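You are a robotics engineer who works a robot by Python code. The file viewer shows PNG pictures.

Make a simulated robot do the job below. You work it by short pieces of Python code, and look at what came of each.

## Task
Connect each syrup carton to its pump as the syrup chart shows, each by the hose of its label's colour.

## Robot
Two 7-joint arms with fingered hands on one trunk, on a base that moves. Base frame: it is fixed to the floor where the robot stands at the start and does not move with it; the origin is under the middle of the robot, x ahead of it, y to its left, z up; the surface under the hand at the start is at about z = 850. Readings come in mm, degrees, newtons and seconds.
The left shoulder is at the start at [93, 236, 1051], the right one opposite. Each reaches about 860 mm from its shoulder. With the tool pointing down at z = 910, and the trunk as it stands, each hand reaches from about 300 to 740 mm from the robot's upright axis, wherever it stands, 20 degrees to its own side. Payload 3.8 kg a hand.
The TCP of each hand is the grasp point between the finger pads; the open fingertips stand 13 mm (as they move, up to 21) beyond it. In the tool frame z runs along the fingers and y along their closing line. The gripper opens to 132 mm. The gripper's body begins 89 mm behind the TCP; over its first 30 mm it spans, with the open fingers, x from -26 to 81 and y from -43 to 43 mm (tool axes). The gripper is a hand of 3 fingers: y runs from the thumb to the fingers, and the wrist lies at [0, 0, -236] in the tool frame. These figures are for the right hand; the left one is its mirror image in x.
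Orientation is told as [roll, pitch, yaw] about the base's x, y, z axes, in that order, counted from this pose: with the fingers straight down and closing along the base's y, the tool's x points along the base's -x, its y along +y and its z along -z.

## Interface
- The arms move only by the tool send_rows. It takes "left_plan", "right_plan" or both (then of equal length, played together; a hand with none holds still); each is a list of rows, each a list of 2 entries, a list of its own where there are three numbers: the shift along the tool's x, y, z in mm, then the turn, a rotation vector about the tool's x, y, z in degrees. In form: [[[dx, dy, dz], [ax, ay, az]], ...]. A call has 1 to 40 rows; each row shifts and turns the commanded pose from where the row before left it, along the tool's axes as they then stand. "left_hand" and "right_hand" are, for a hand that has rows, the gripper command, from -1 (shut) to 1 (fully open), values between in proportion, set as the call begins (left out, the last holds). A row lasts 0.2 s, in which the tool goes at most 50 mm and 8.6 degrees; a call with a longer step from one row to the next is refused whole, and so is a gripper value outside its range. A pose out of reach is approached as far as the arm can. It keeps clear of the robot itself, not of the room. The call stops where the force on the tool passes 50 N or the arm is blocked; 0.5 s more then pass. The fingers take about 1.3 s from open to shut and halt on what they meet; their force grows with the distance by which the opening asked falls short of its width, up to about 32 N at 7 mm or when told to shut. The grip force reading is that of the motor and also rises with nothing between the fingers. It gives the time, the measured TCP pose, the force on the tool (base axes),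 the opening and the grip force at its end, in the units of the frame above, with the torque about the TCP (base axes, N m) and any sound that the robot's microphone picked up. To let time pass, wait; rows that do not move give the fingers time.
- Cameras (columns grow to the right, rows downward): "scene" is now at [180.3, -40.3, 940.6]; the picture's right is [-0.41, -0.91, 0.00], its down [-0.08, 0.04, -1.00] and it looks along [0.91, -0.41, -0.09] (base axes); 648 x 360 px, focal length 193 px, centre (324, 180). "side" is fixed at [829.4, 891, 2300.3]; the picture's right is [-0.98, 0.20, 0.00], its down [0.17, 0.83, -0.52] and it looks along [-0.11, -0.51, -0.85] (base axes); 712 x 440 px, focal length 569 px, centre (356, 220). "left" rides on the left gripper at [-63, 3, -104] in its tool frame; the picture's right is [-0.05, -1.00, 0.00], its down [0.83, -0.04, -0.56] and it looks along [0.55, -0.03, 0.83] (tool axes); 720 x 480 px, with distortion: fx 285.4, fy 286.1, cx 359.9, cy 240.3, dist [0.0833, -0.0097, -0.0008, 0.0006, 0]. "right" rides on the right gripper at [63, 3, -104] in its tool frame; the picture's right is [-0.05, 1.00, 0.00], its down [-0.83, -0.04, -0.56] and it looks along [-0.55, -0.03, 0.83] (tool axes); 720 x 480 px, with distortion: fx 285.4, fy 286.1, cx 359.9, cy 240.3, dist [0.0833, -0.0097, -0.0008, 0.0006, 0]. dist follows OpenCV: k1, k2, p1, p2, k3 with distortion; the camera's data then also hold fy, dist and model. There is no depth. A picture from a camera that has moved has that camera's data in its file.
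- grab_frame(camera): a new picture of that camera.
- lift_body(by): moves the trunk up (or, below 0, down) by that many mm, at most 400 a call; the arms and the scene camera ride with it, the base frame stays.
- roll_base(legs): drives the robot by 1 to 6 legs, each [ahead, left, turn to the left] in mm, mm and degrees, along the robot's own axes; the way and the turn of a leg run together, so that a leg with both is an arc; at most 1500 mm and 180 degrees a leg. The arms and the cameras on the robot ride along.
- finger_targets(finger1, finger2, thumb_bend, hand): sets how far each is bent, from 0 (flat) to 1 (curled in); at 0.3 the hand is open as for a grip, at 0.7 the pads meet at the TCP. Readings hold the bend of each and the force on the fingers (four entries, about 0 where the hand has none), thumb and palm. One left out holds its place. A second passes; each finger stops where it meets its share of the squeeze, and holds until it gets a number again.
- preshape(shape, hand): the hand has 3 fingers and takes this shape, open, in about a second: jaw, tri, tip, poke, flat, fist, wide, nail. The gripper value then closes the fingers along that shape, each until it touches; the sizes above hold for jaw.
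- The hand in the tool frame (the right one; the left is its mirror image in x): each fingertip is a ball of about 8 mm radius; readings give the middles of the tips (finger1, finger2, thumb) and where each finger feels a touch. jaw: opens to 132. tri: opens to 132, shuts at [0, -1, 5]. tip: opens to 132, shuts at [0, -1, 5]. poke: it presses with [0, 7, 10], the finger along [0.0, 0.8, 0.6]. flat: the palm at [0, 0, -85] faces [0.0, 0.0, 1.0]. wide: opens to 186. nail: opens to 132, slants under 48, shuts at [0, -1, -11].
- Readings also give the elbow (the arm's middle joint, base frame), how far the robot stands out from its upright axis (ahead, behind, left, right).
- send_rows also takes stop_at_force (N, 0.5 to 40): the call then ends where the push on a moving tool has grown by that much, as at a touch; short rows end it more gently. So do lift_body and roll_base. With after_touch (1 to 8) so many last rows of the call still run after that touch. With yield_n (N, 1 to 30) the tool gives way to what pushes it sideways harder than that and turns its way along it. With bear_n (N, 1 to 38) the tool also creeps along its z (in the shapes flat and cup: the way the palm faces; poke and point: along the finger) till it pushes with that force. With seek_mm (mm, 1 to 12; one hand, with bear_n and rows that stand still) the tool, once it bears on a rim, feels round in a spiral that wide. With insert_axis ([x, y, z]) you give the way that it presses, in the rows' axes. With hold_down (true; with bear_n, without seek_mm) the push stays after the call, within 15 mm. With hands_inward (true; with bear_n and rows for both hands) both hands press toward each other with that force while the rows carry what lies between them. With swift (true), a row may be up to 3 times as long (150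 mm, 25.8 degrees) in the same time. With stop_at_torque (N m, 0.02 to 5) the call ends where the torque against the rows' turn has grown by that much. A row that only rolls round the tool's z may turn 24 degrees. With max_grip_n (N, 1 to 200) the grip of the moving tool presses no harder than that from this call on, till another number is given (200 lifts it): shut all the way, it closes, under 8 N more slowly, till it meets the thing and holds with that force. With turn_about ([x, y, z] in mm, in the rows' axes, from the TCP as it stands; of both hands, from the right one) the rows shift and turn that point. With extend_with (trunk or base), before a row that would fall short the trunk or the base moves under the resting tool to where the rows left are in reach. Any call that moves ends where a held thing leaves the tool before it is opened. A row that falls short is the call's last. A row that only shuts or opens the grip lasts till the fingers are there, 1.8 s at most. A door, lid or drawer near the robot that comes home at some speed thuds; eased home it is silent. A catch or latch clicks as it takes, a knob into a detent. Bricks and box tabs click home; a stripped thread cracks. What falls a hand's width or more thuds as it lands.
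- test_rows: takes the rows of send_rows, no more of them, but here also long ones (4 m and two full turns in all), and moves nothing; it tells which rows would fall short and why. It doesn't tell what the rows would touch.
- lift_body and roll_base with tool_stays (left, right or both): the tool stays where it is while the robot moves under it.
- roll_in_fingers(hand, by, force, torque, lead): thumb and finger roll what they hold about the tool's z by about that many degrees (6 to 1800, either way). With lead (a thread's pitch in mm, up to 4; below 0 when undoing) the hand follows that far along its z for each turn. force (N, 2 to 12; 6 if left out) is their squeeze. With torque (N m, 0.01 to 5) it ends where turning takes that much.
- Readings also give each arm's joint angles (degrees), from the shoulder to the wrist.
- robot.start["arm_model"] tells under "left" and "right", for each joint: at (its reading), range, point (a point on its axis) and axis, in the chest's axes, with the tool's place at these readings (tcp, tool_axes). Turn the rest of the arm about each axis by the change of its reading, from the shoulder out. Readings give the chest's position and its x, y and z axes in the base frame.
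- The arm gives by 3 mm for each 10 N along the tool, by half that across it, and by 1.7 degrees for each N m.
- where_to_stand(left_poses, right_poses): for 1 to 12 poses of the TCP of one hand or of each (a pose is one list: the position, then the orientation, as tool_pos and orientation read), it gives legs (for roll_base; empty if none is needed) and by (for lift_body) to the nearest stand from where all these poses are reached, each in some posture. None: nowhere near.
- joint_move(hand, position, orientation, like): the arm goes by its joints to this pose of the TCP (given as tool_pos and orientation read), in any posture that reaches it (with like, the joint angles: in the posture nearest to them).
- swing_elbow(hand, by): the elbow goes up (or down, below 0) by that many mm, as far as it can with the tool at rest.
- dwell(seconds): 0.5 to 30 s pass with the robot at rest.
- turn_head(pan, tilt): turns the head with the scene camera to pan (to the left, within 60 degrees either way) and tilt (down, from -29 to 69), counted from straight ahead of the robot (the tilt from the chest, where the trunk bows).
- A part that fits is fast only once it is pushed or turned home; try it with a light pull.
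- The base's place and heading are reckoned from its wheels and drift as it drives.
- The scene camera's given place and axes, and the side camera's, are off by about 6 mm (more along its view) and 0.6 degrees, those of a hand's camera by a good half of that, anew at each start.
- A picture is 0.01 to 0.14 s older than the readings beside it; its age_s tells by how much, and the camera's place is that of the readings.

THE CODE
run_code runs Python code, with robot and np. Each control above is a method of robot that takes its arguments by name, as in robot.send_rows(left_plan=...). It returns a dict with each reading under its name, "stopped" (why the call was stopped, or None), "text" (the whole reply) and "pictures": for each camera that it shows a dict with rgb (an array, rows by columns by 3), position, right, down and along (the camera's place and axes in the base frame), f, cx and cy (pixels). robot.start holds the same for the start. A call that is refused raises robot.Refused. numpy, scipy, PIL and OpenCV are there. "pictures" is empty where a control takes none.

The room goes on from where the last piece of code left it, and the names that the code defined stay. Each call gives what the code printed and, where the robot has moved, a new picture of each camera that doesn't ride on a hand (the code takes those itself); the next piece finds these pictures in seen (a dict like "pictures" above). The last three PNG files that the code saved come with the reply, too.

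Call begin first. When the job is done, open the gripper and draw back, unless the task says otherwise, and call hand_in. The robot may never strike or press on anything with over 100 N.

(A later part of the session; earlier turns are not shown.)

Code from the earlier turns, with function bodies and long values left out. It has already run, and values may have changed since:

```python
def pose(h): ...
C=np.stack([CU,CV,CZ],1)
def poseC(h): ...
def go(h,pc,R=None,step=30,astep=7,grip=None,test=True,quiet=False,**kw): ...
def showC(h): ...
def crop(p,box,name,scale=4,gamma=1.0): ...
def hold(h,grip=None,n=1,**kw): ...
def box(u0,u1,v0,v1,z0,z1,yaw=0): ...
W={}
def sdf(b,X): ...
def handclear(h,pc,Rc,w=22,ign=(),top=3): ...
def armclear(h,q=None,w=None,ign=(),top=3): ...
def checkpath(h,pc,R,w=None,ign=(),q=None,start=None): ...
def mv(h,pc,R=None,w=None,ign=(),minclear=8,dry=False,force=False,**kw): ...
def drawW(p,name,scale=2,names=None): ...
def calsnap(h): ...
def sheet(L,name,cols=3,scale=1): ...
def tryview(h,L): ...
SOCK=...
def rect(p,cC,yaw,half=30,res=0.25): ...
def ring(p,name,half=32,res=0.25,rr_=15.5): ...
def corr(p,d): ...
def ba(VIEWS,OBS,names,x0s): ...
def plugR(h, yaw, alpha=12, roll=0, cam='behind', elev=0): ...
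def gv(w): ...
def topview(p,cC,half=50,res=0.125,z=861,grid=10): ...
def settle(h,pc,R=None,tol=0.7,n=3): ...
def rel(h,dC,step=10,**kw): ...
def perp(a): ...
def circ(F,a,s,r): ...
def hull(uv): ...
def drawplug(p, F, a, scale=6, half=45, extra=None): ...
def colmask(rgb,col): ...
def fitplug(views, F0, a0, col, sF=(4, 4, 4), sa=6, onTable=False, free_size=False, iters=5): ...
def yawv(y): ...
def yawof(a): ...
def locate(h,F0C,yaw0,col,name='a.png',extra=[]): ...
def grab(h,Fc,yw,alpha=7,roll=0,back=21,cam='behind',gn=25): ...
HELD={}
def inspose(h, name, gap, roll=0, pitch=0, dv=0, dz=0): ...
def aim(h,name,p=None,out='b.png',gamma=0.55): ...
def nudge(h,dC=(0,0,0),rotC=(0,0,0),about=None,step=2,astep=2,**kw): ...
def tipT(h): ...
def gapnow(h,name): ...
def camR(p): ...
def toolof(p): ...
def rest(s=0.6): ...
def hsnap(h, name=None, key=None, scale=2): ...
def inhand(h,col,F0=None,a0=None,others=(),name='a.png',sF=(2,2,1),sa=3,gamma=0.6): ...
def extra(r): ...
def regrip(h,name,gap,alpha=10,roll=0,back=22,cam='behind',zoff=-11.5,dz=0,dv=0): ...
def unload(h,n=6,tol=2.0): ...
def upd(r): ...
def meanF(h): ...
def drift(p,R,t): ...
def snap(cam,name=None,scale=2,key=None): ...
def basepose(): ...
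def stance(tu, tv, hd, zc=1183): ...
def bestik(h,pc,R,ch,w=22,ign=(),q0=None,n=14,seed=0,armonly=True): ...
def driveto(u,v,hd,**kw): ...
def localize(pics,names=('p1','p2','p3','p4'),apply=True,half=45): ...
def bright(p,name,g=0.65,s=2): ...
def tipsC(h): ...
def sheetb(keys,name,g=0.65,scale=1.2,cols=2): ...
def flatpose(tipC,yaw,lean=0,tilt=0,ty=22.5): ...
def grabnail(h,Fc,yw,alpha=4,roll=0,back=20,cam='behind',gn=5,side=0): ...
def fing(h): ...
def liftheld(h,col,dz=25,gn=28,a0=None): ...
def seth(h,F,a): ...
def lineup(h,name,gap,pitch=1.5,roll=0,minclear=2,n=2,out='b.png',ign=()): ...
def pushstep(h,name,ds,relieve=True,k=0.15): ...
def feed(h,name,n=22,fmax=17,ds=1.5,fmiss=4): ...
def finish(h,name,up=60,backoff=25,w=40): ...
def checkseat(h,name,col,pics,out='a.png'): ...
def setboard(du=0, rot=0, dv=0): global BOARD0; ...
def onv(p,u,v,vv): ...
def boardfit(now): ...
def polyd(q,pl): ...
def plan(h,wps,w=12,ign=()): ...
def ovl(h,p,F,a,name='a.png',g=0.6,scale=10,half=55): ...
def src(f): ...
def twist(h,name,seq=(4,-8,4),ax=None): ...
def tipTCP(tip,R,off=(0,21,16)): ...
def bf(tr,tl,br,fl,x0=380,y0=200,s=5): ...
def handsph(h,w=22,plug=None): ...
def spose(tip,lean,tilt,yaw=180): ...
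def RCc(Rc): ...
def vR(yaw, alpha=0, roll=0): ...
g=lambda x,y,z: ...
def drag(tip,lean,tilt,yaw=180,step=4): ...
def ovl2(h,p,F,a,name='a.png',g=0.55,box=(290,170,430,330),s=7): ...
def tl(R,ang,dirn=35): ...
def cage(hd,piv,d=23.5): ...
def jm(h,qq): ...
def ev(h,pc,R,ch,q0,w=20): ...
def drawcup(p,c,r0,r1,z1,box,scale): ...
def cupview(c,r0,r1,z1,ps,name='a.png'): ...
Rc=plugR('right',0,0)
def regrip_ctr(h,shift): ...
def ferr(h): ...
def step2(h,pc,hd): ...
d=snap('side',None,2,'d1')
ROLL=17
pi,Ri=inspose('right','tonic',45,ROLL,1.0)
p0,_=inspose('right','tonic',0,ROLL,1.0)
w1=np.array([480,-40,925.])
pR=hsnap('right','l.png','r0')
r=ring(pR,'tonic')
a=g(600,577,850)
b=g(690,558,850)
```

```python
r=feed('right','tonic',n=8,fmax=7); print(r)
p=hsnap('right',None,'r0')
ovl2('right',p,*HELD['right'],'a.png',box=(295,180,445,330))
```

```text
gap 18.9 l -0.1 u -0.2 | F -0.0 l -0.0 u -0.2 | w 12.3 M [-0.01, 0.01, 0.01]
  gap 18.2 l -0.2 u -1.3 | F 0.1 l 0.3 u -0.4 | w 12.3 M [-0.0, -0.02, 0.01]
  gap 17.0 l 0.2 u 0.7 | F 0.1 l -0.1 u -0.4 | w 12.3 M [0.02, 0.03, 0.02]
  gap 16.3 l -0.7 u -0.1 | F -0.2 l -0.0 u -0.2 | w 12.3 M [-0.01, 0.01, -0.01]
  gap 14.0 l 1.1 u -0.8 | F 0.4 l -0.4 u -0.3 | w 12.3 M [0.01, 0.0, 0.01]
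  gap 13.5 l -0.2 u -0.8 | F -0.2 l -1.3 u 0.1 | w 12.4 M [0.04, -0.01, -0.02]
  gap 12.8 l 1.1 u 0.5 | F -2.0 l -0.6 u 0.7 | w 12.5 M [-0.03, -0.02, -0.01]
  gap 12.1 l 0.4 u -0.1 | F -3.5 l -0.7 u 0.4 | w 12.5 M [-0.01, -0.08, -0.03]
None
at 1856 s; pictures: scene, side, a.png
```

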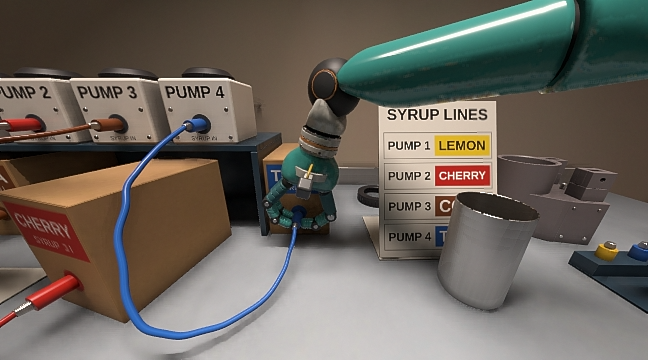

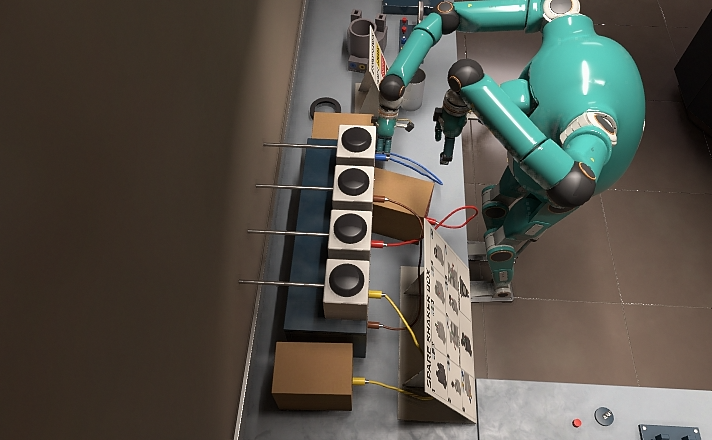

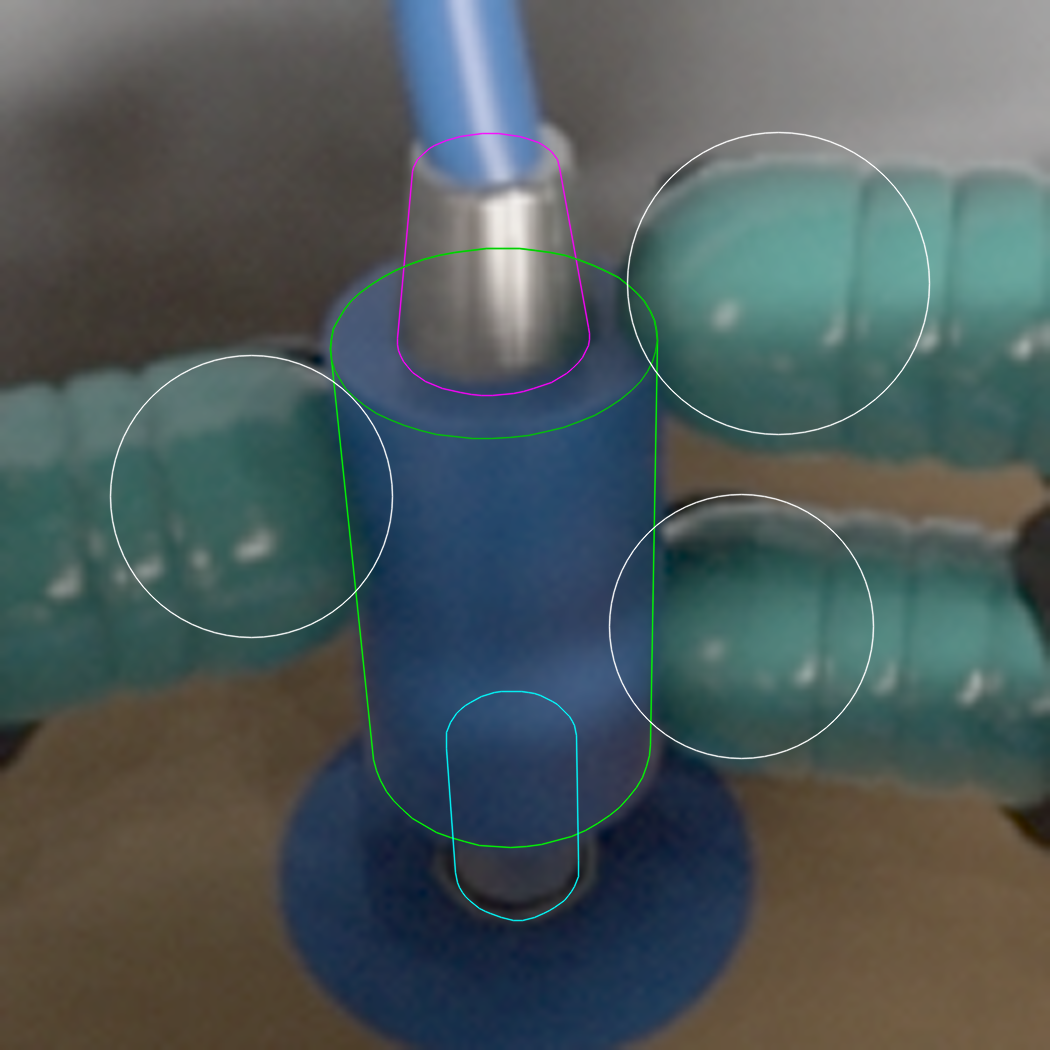

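```python
hold('right',-1,2,max_grip_n=28)
r=feed('right','tonic',n=14,fmax=17); print(r)
p=hsnap('right',None,'r0')
ovl2('right',p,*HELD['right'],'a.png',box=(295,180,445,330))
```

```text
gap 11.6 l 0.2 u 0.3 | F -4.8 l -0.6 u 0.4 | w 11.6 M [-0.0, -0.1, -0.03]
rim
rim
at 1858 s; pictures: scene, side, a.png
```

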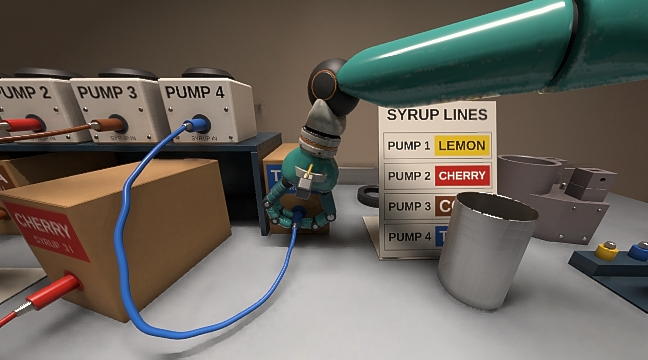

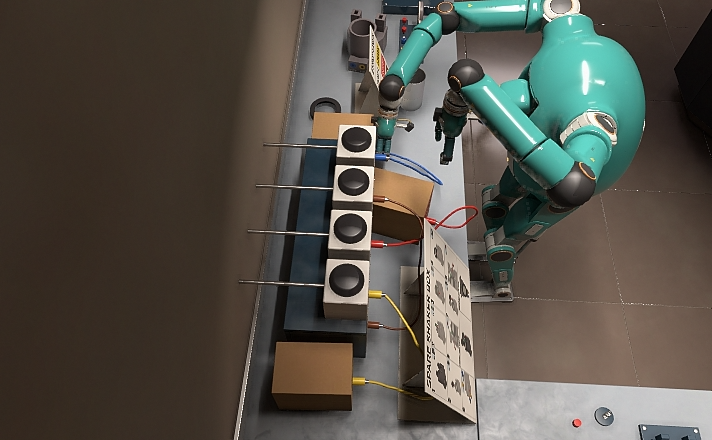

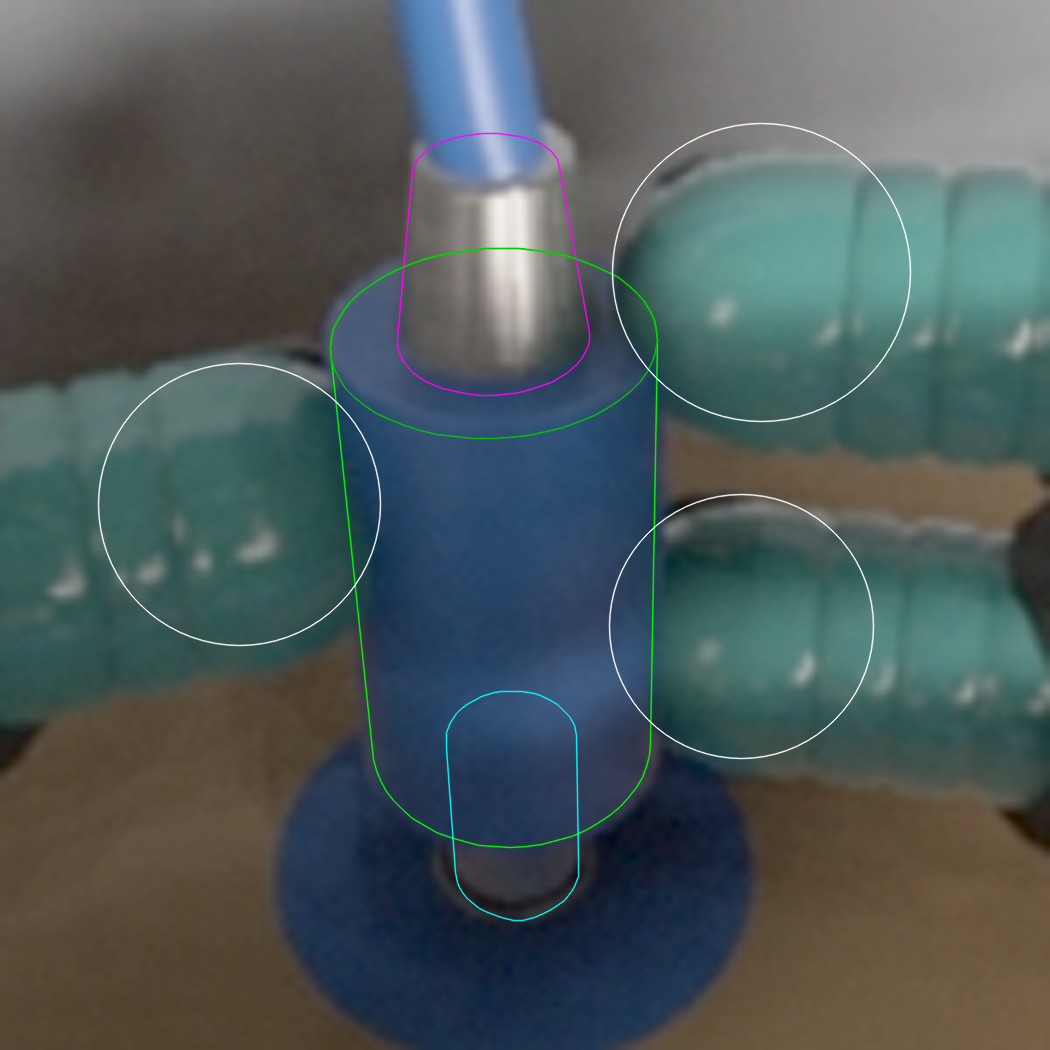

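```python
nudge('right',(0,-0.3,0.8),quiet=True)
rest(0.6); print(meanF('right'))
r=feed('right','tonic',n=5,fmax=10,fmiss=8); print(r)
p=hsnap('right',None,'r0')
ovl2('right',p,*HELD['right'],'a.png',box=(295,180,445,330))
```

```text
[-4.7 -0.7 -0.3]
  gap 8.2 l -0.6 u 0.6 | F -4.2 l -1.0 u -0.3 | w 11.6 M [0.03, -0.08, -0.05]
  gap 8.0 l -0.4 u 0.6 | F -6.2 l -0.6 u 0.5 | w 11.6 M [0.05, -0.11, -0.04]
  gap 7.5 l 1.5 u 0.1 | F -8.1 l -0.4 u -0.1 | w 11.6 M [0.02, -0.08, -0.05]
  gap 6.2 l 0.6 u -0.4 | F -8.9 l -0.4 u -0.8 | w 11.6 M [-0.01, -0.09, -0.06]
  gap 4.8 l 0.3 u -0.5 | F -11.8 l -1.0 u 0.9 | w 11.6 M [0.02, -0.19, -0.07]
limit
limit
at 1865 s; pictures: scene, side, a.png
```

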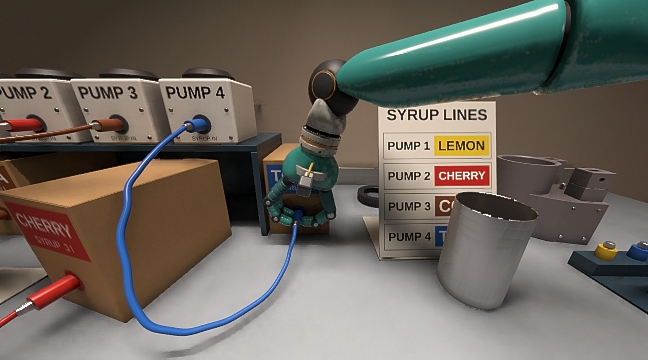

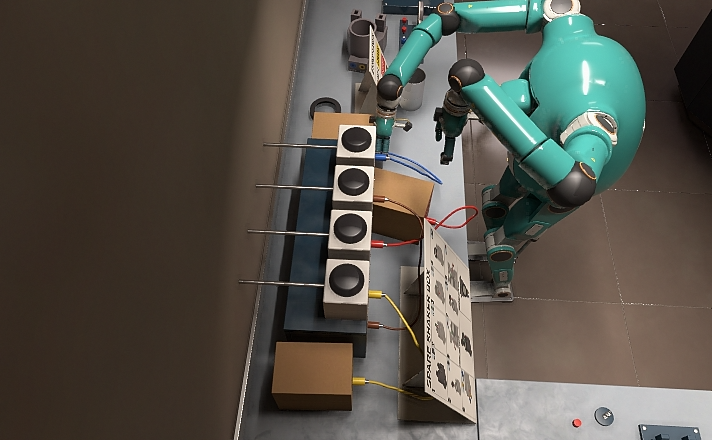

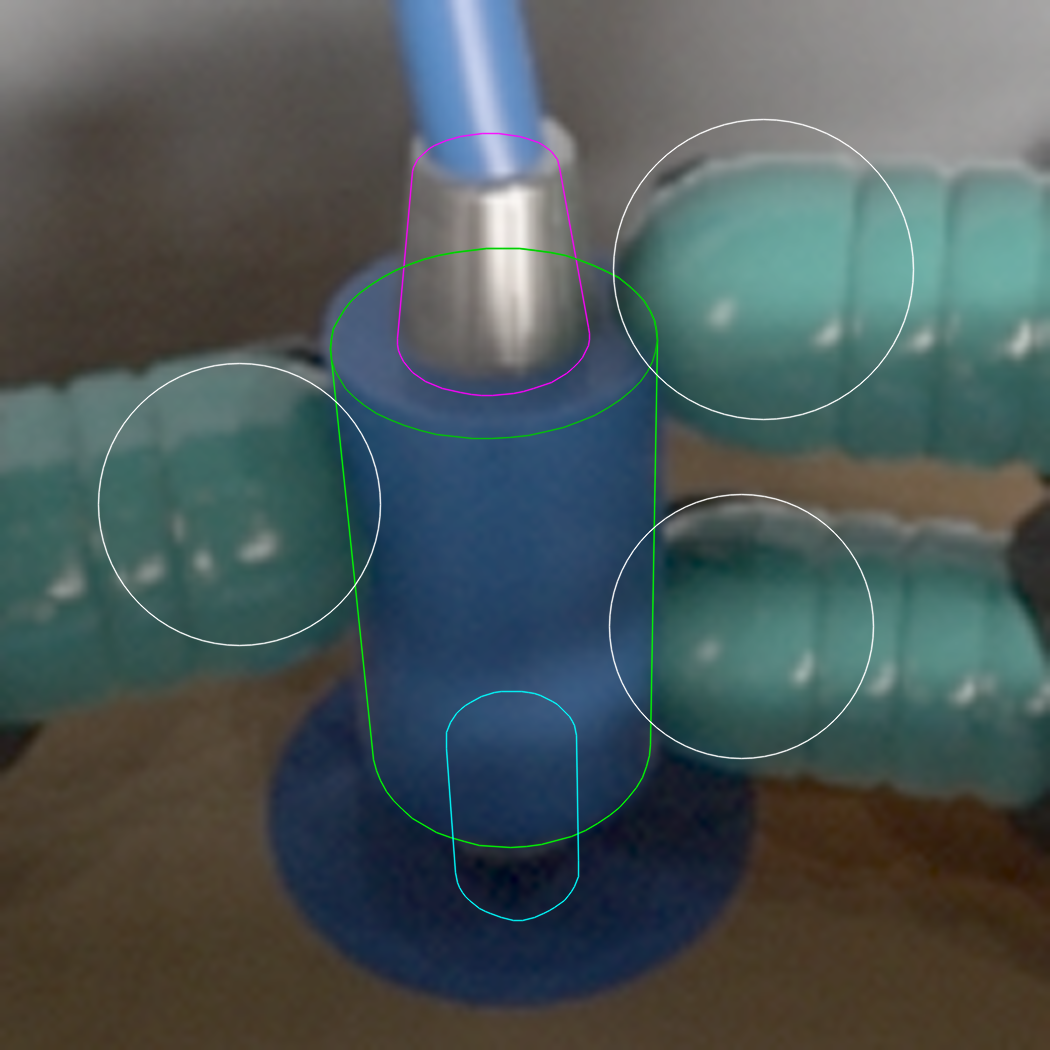

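```python
r=feed('right','tonic',n=8,fmax=17,fmiss=8); print(r)
p=hsnap('right',None,'r0')
ovl2('right',p,*HELD['right'],'a.png',box=(295,180,445,330))
```

```text
gap 5.3 l -0.4 u -0.1 | F -13.6 l -2.5 u 0.1 | w 11.8 M [0.03, -0.15, -0.09]
  gap 5.1 l -0.2 u 0.0 | F -14.1 l -0.9 u 0.8 | w 11.8 M [0.04, -0.11, -0.1]
HEARD: snap
  gap 0.6 l 1.6 u -0.1 | F -13.0 l -1.6 u 1.4 | w 11.9 M [0.01, -0.17, -0.01]
SNAP
snap
at 1868 s; pictures: scene, side, a.png
```

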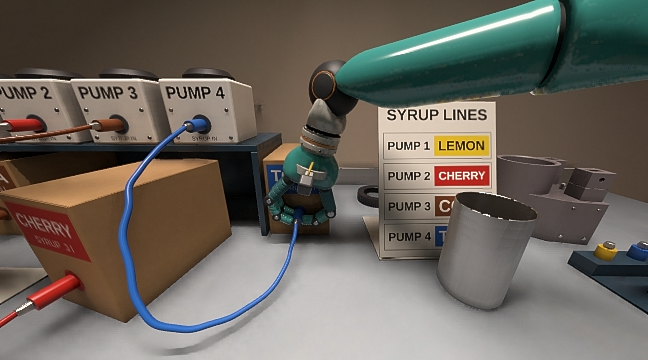

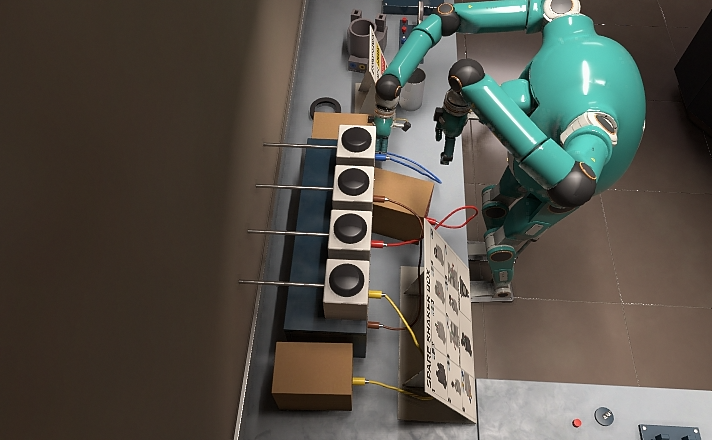

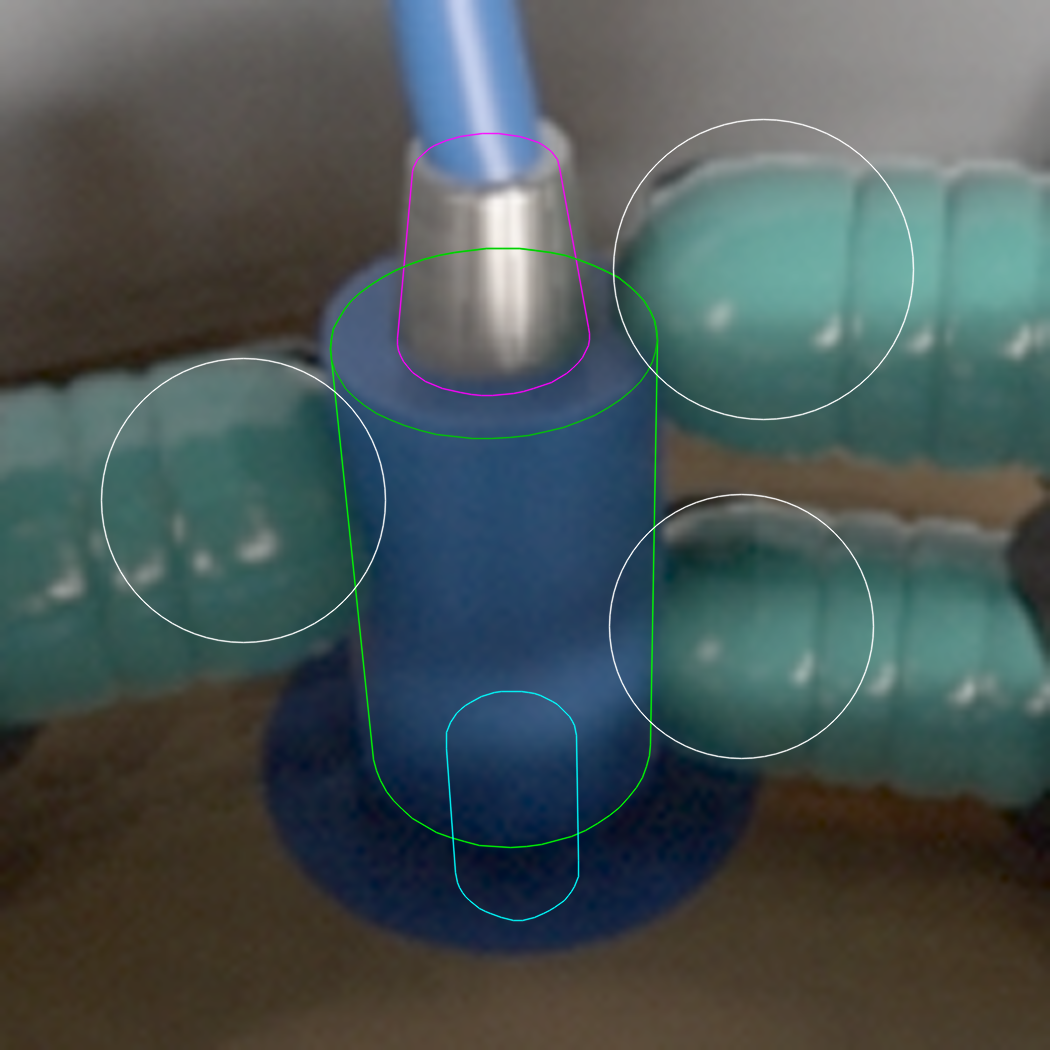

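```python
pushstep('right','tonic',1.0)
pushstep('right','tonic',0.7)
unload('right')
hold('right',gv(29),5)
zC=C@pose('right')[1][:,2]
nudge('right',np.array([-5,0,0])-3*zC,quiet=True)
nudge('right',np.array([-8,0,0])-34*zC,step=5,quiet=True)
rest(0.5); showC('right')
p=hsnap('right','l.png','r0'); bright(p,'a.png')
```

```text
gap 0.6 l 1.7 u -0.4 | F -13.3 l -1.6 u -1.0 | w 11.9 M [0.03, -0.19, -0.02]
  gap 0.4 l -0.2 u -0.5 | F -12.8 l 0.2 u 0.1 | w 11.9 M [-0.0, -0.18, -0.03]
unloaded [0.1 1.3 1.3]
right C [547.6 -30.3 922.9] ori [16.9 -4.6 -1. ] F [-0.7 -0.7  0.4] w 28.7 gf 0.0 q [ 88.3  30.7 -75.9  79.8  89.5 -67.6 -23.4] elbC [ 382.8 -358.6 1173.9]
at 1879 s; pictures: scene, side, l.png, a.png
```

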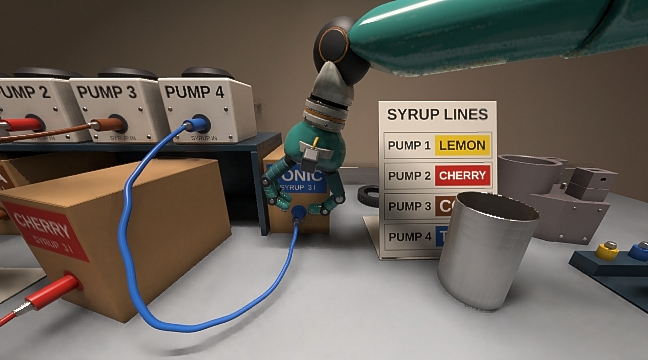

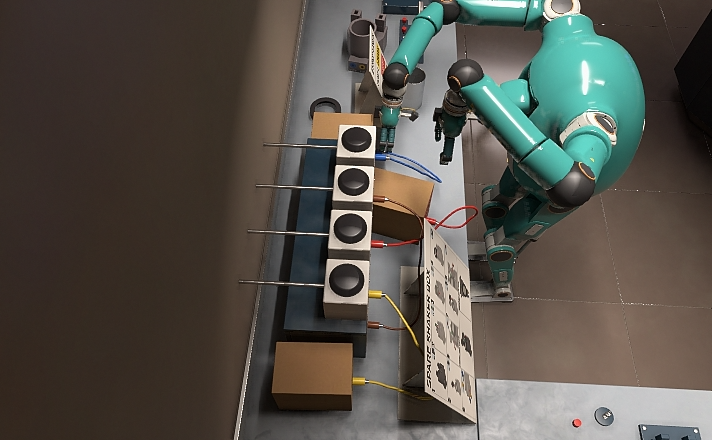

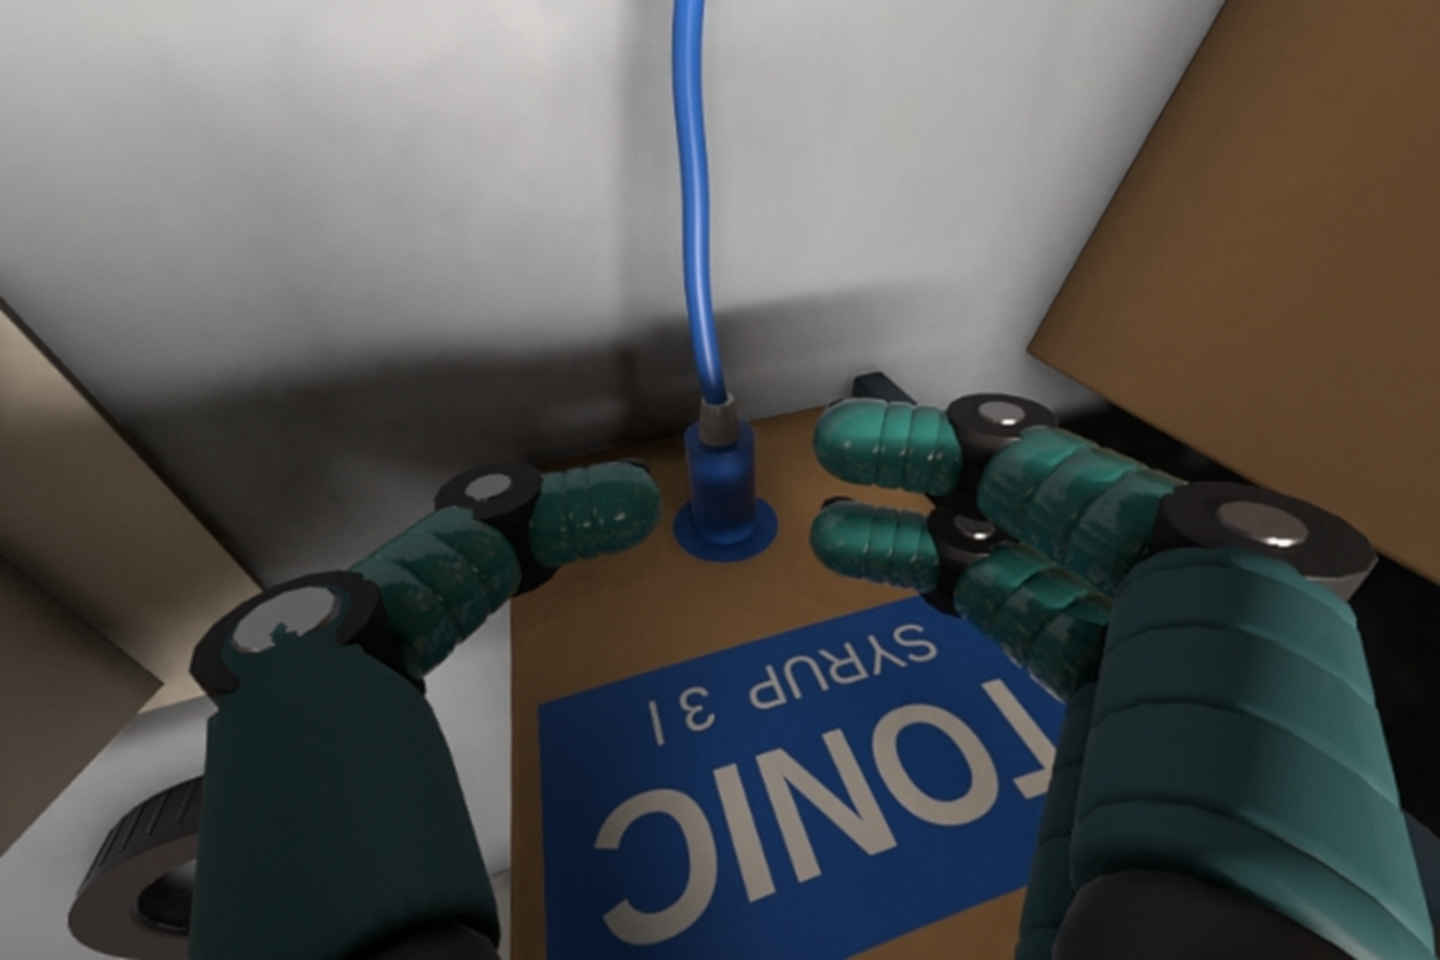

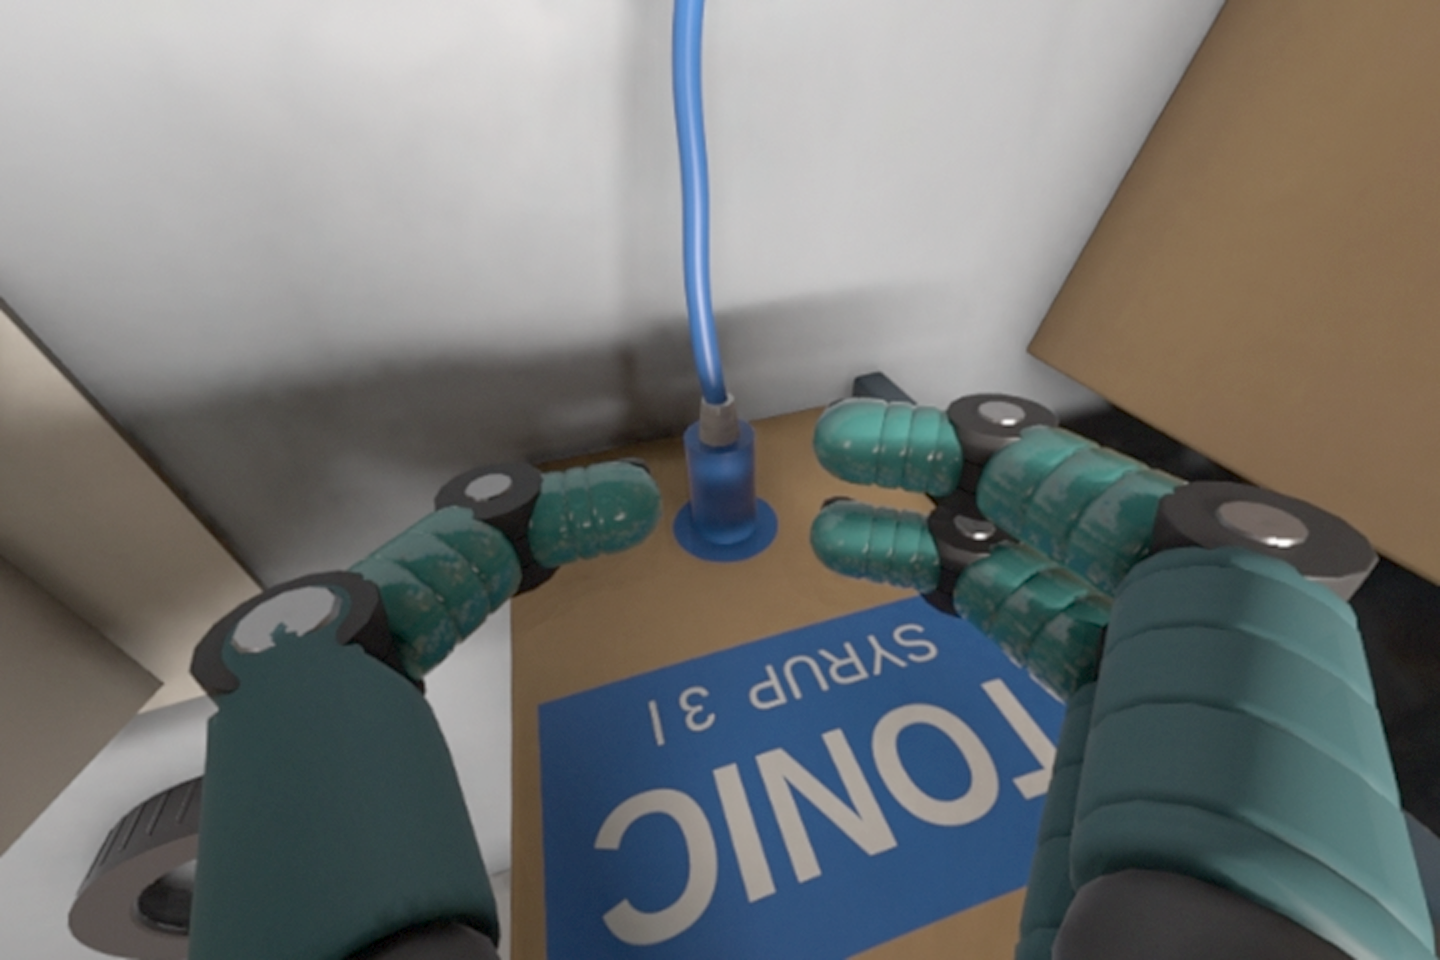

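```python
mv('right',np.array([510,-65,1030.]),plugR('right',0,2,8),w=29,step=14,stop_at_force=6,quiet=True)
mv('right',np.array([470,-150,1060.]),Rc,w=29,step=20,stop_at_force=6,quiet=True)
upd(robot.preshape(shape='jaw',hand='right'))
hold('right',gv(104),4)
mv('right',np.array([464,-280,1040.]),Rc,w=104,step=20,stop_at_force=6)
rest(0.5)
pR=hsnap('right','l.png','r0'); pS=snap('scene',None,2,'sc')
cupview((464,-280),38,38,980,[pS,pR])
```

```text
check [(50.3, 'cup', 'thumb', np.float64(0.88)), (89.0, 'schart', 'finger', np.float64(0.62)), (104.1, 'schartback', 'finger', np.float64(1.0))] 0.0 
right C [ 463.1 -283.3 1037.8] ori [-0.1  0.  -0. ] F [0.2 0.1 0.1] w 103.4 gf 0.0 q [ 93.3  68.5 -72.3 109.3 102.1 -90.5 -28.6] elbC [ 297.8 -532.5 1268. ]
at 1899 s; pictures: scene, side, l.png, a.png
```

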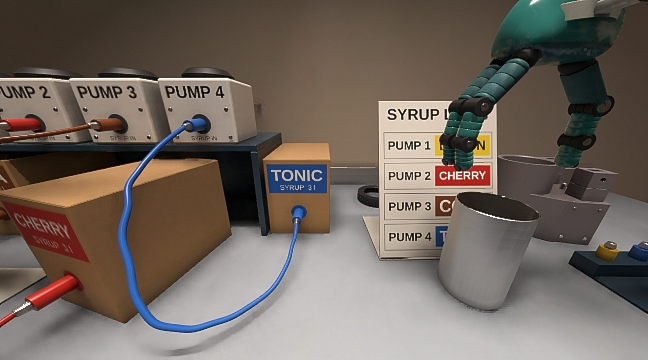

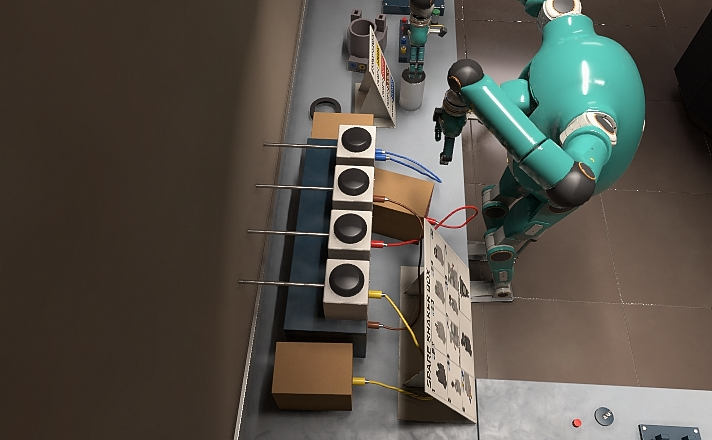

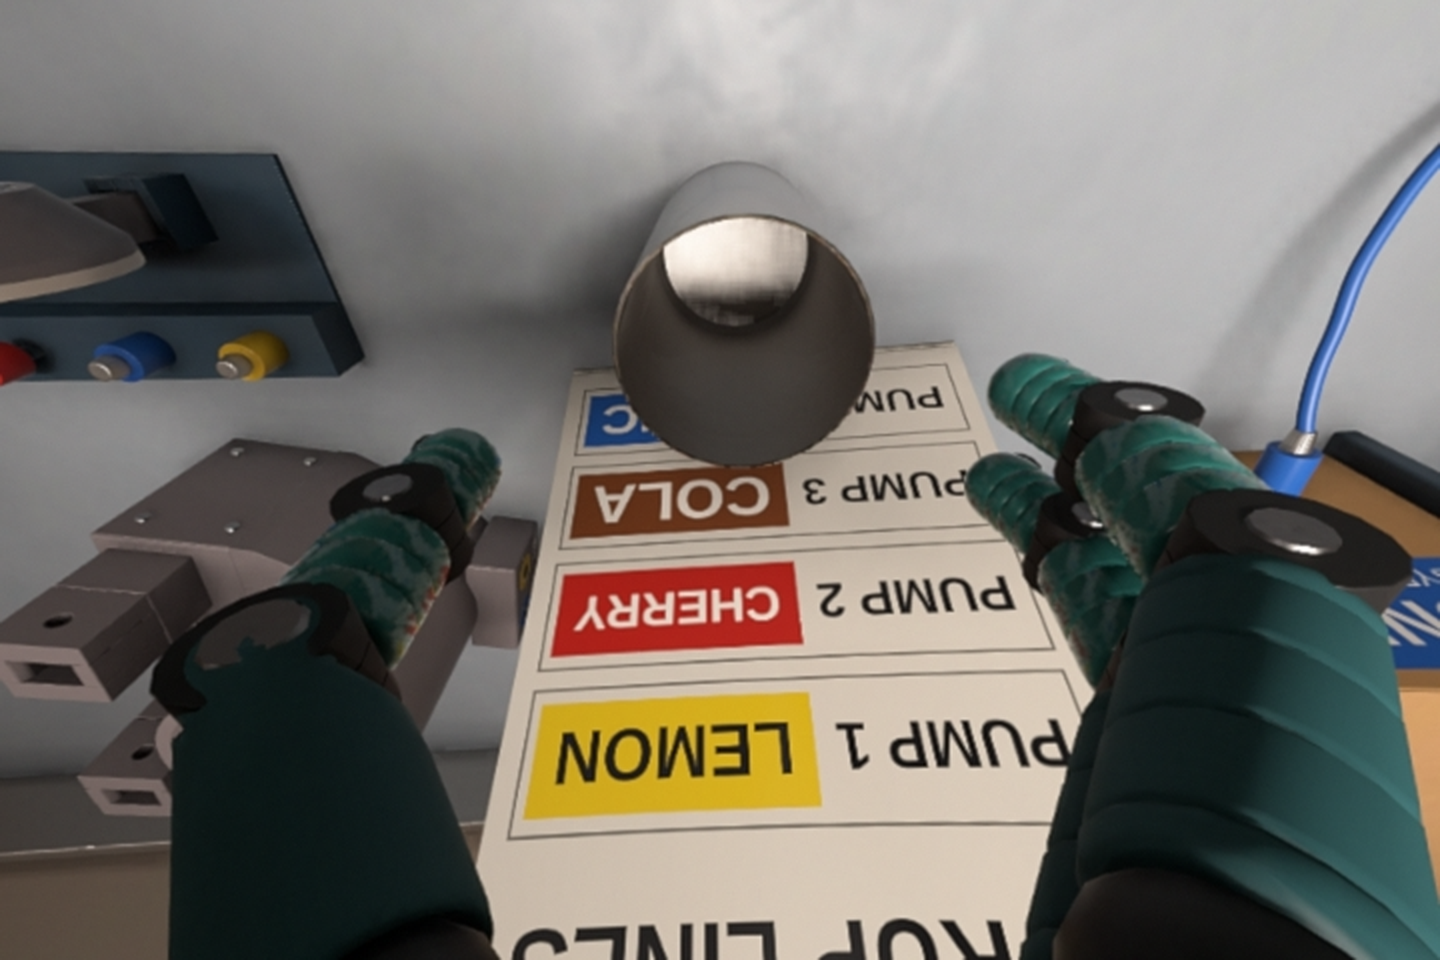

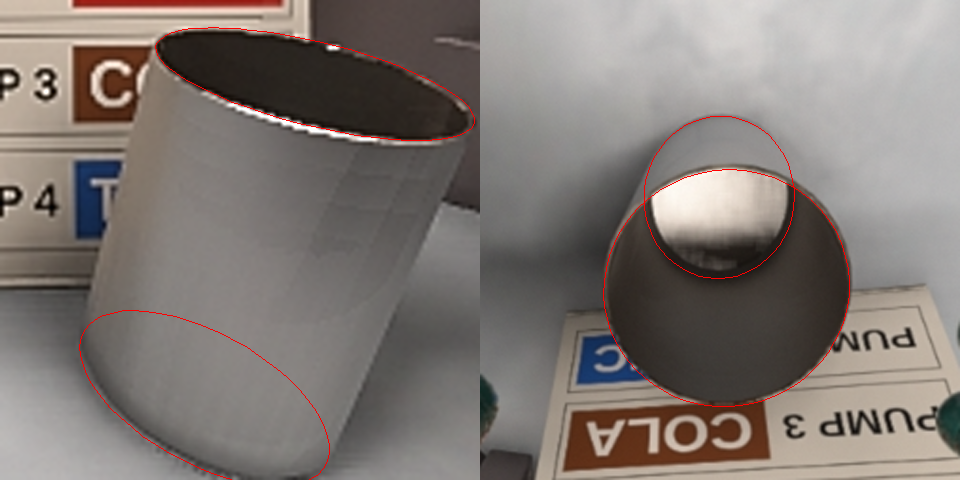

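```python
W.pop('cup')
mv('right',np.array([464,-279,1000.]),Rc,w=104,step=10,stop_at_force=5,quiet=True)
mv('right',np.array([463.5,-279.5,945.]),Rc,w=104,step=6,stop_at_force=4,quiet=True)
rest(0.5); showC('right')
hold('right',gv(84),3)
hold('right',-1,8,max_grip_n=6); fing('right')
hold('right',-1,2,max_grip_n=10); rest(0.5)
G2=poseC('right')[0].copy(); z0=G2[2]; print(G2)
mv('right',np.array([458,G2[1],z0+16]),Rc,w=72,step=4,stop_at_force=8,quiet=True)
rest(0.6); print(meanF('right')); fing('right')
mv('right',np.array([455,-105,z0+16]),Rc,w=72,step=14,stop_at_force=6,quiet=True)
mv('right',np.array([490,-90,z0+14]),Rc,w=72,step=8,stop_at_force=6,quiet=True)
mv('right',np.array([519,-82,z0+12]),Rc,w=72,step=8,stop_at_force=6,quiet=True)
rest(0.6); showC('right'); print(meanF('right'))
pR=hsnap('right','l.png','r0')
```

```text
right C [ 465.5 -279.8  944.6] ori [-0.1  0.1 -0. ] F [-0.3  0.3  0.4] w 103.4 gf 0.0 q [ 85.1  65.1 -77.4 110.3  92.4 -81.6 -26.9] elbC [ 307.1 -528.7 1223.3]
  tips [[11.5, 39.2, 5.9], [-12.9, 37.8, 5.2], [-0.6, -46.6, 3.9]] ff [2.9, 3.0, 0.0, 0.0, 5.6, 0.0] touch [[11.3, 32.7, 4.0], [-11.0, 32.2, 4.5], [0.9, -41.3, 4.8]] w 68.2 gf 5.8 M [0.02, -0.01, 0.0]
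[ 465.6 -279.9  944.3]
[ 0.2 -0.2 -1.3]
  tips [[11.5, 39.2, 5.9], [-12.9, 37.8, 5.2], [-0.6, -46.6, 3.9]] ff [4.7, 5.8, 0.0, 0.0, 10.3, 0.0] touch [[11.2, 33.1, 5.2], [-9.6, 32.5, 4.7], [1.2, -40.3, 3.5]] w 67.7 gf 9.9 M [-0.01, 0.02, -0.01]
right C [518.9 -81.1 954.4] ori [-0.2  0.1 -0.1] F [-0.3  0.1 -1.4] w 67.7 gf 9.8 q [ 94.9  30.6 -77.8  80.8  93.2 -85.9 -20.8] elbC [ 386.3 -346.5 1210.5]
[ 0.   0.5 -1.3]
at 1925 s; pictures: scene, side, l.png
```

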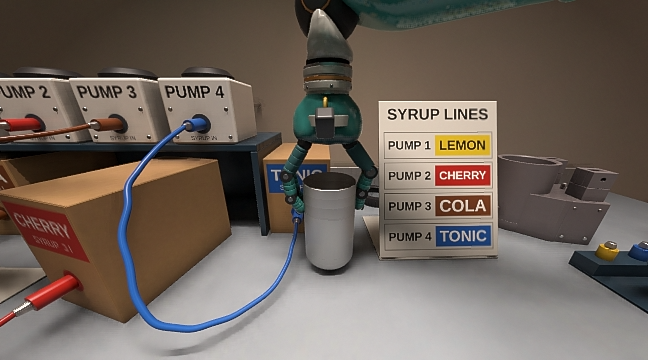

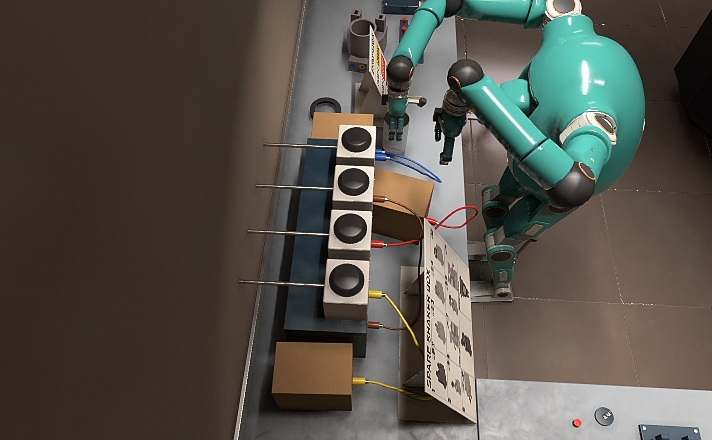

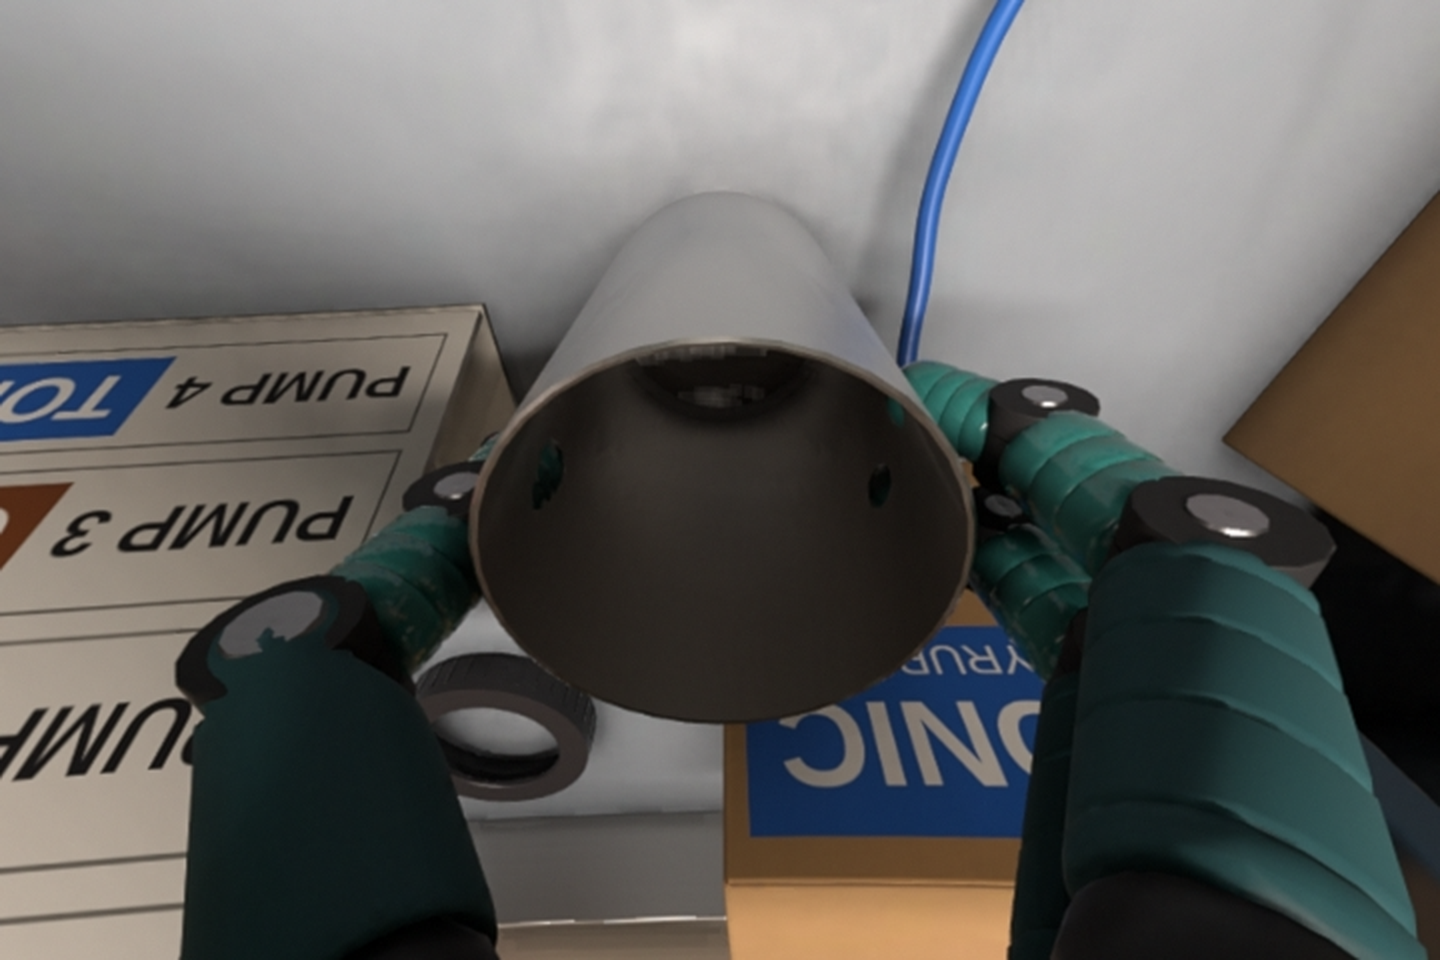

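```python
go('right',np.array([520,-79,z0+5]),Rc,test=False,step=2,quiet=True)
for i in range(10):
    rest(0.6); f=meanF('right'); print(np.round(poseC('right')[0],1),f)
    if f[2]>-0.2: break
    nudge('right',(0,0,-1.8),quiet=True)
else: raise RuntimeError('no touch')
hold('right',gv(96),6); fing('right')
nudge('right',(0,0,80),step=8,quiet=True,stop_at_force=5)
rest(0.5); showC('right')
W['cup']=box(482,558,-120,-44,850,980)
pR=hsnap('right','l.png','r0'); pS=snap('scene',None,2,'sc')
cupview((520.5,-70),38,38,980,[pS,pR])
```

```text
[518.9 -77.4 949.6] [ 0.5  0.2 -1.5]
[518.  -78.3 948.4] [-0.2  0.5 -1.1]
[518.7 -79.6 945.1] [-0.1  0.  -1.6]
[519.9 -79.5 944.3] [ 1.  -0.2  1.6]
  tips [[11.8, 55.8, 5.2], [-11.8, 56.2, 4.7], [0.2, -57.2, 3.6]] ff [0.0, 0.0, 0.0, 0.0, 0.0, 0.0] touch [[11.2, 33.1, 5.1], [-10.4, 32.4, 5.4], [0.9, -40.5, 4.3]] w 95.2 gf 0.1 M [-0.01, -0.01, 0.0]
right C [ 520.1  -79.9 1023.9] ori [-0.2  0.2  0.7] F [ 0.1 -0.3 -0.8] w 95.3 gf 0.0 q [100.6  32.  -74.5  79.2  98.1 -91.6 -22.4] elbC [ 383.9 -345.4 1248.3]
at 1939 s; pictures: scene, side, l.png, a.png
```

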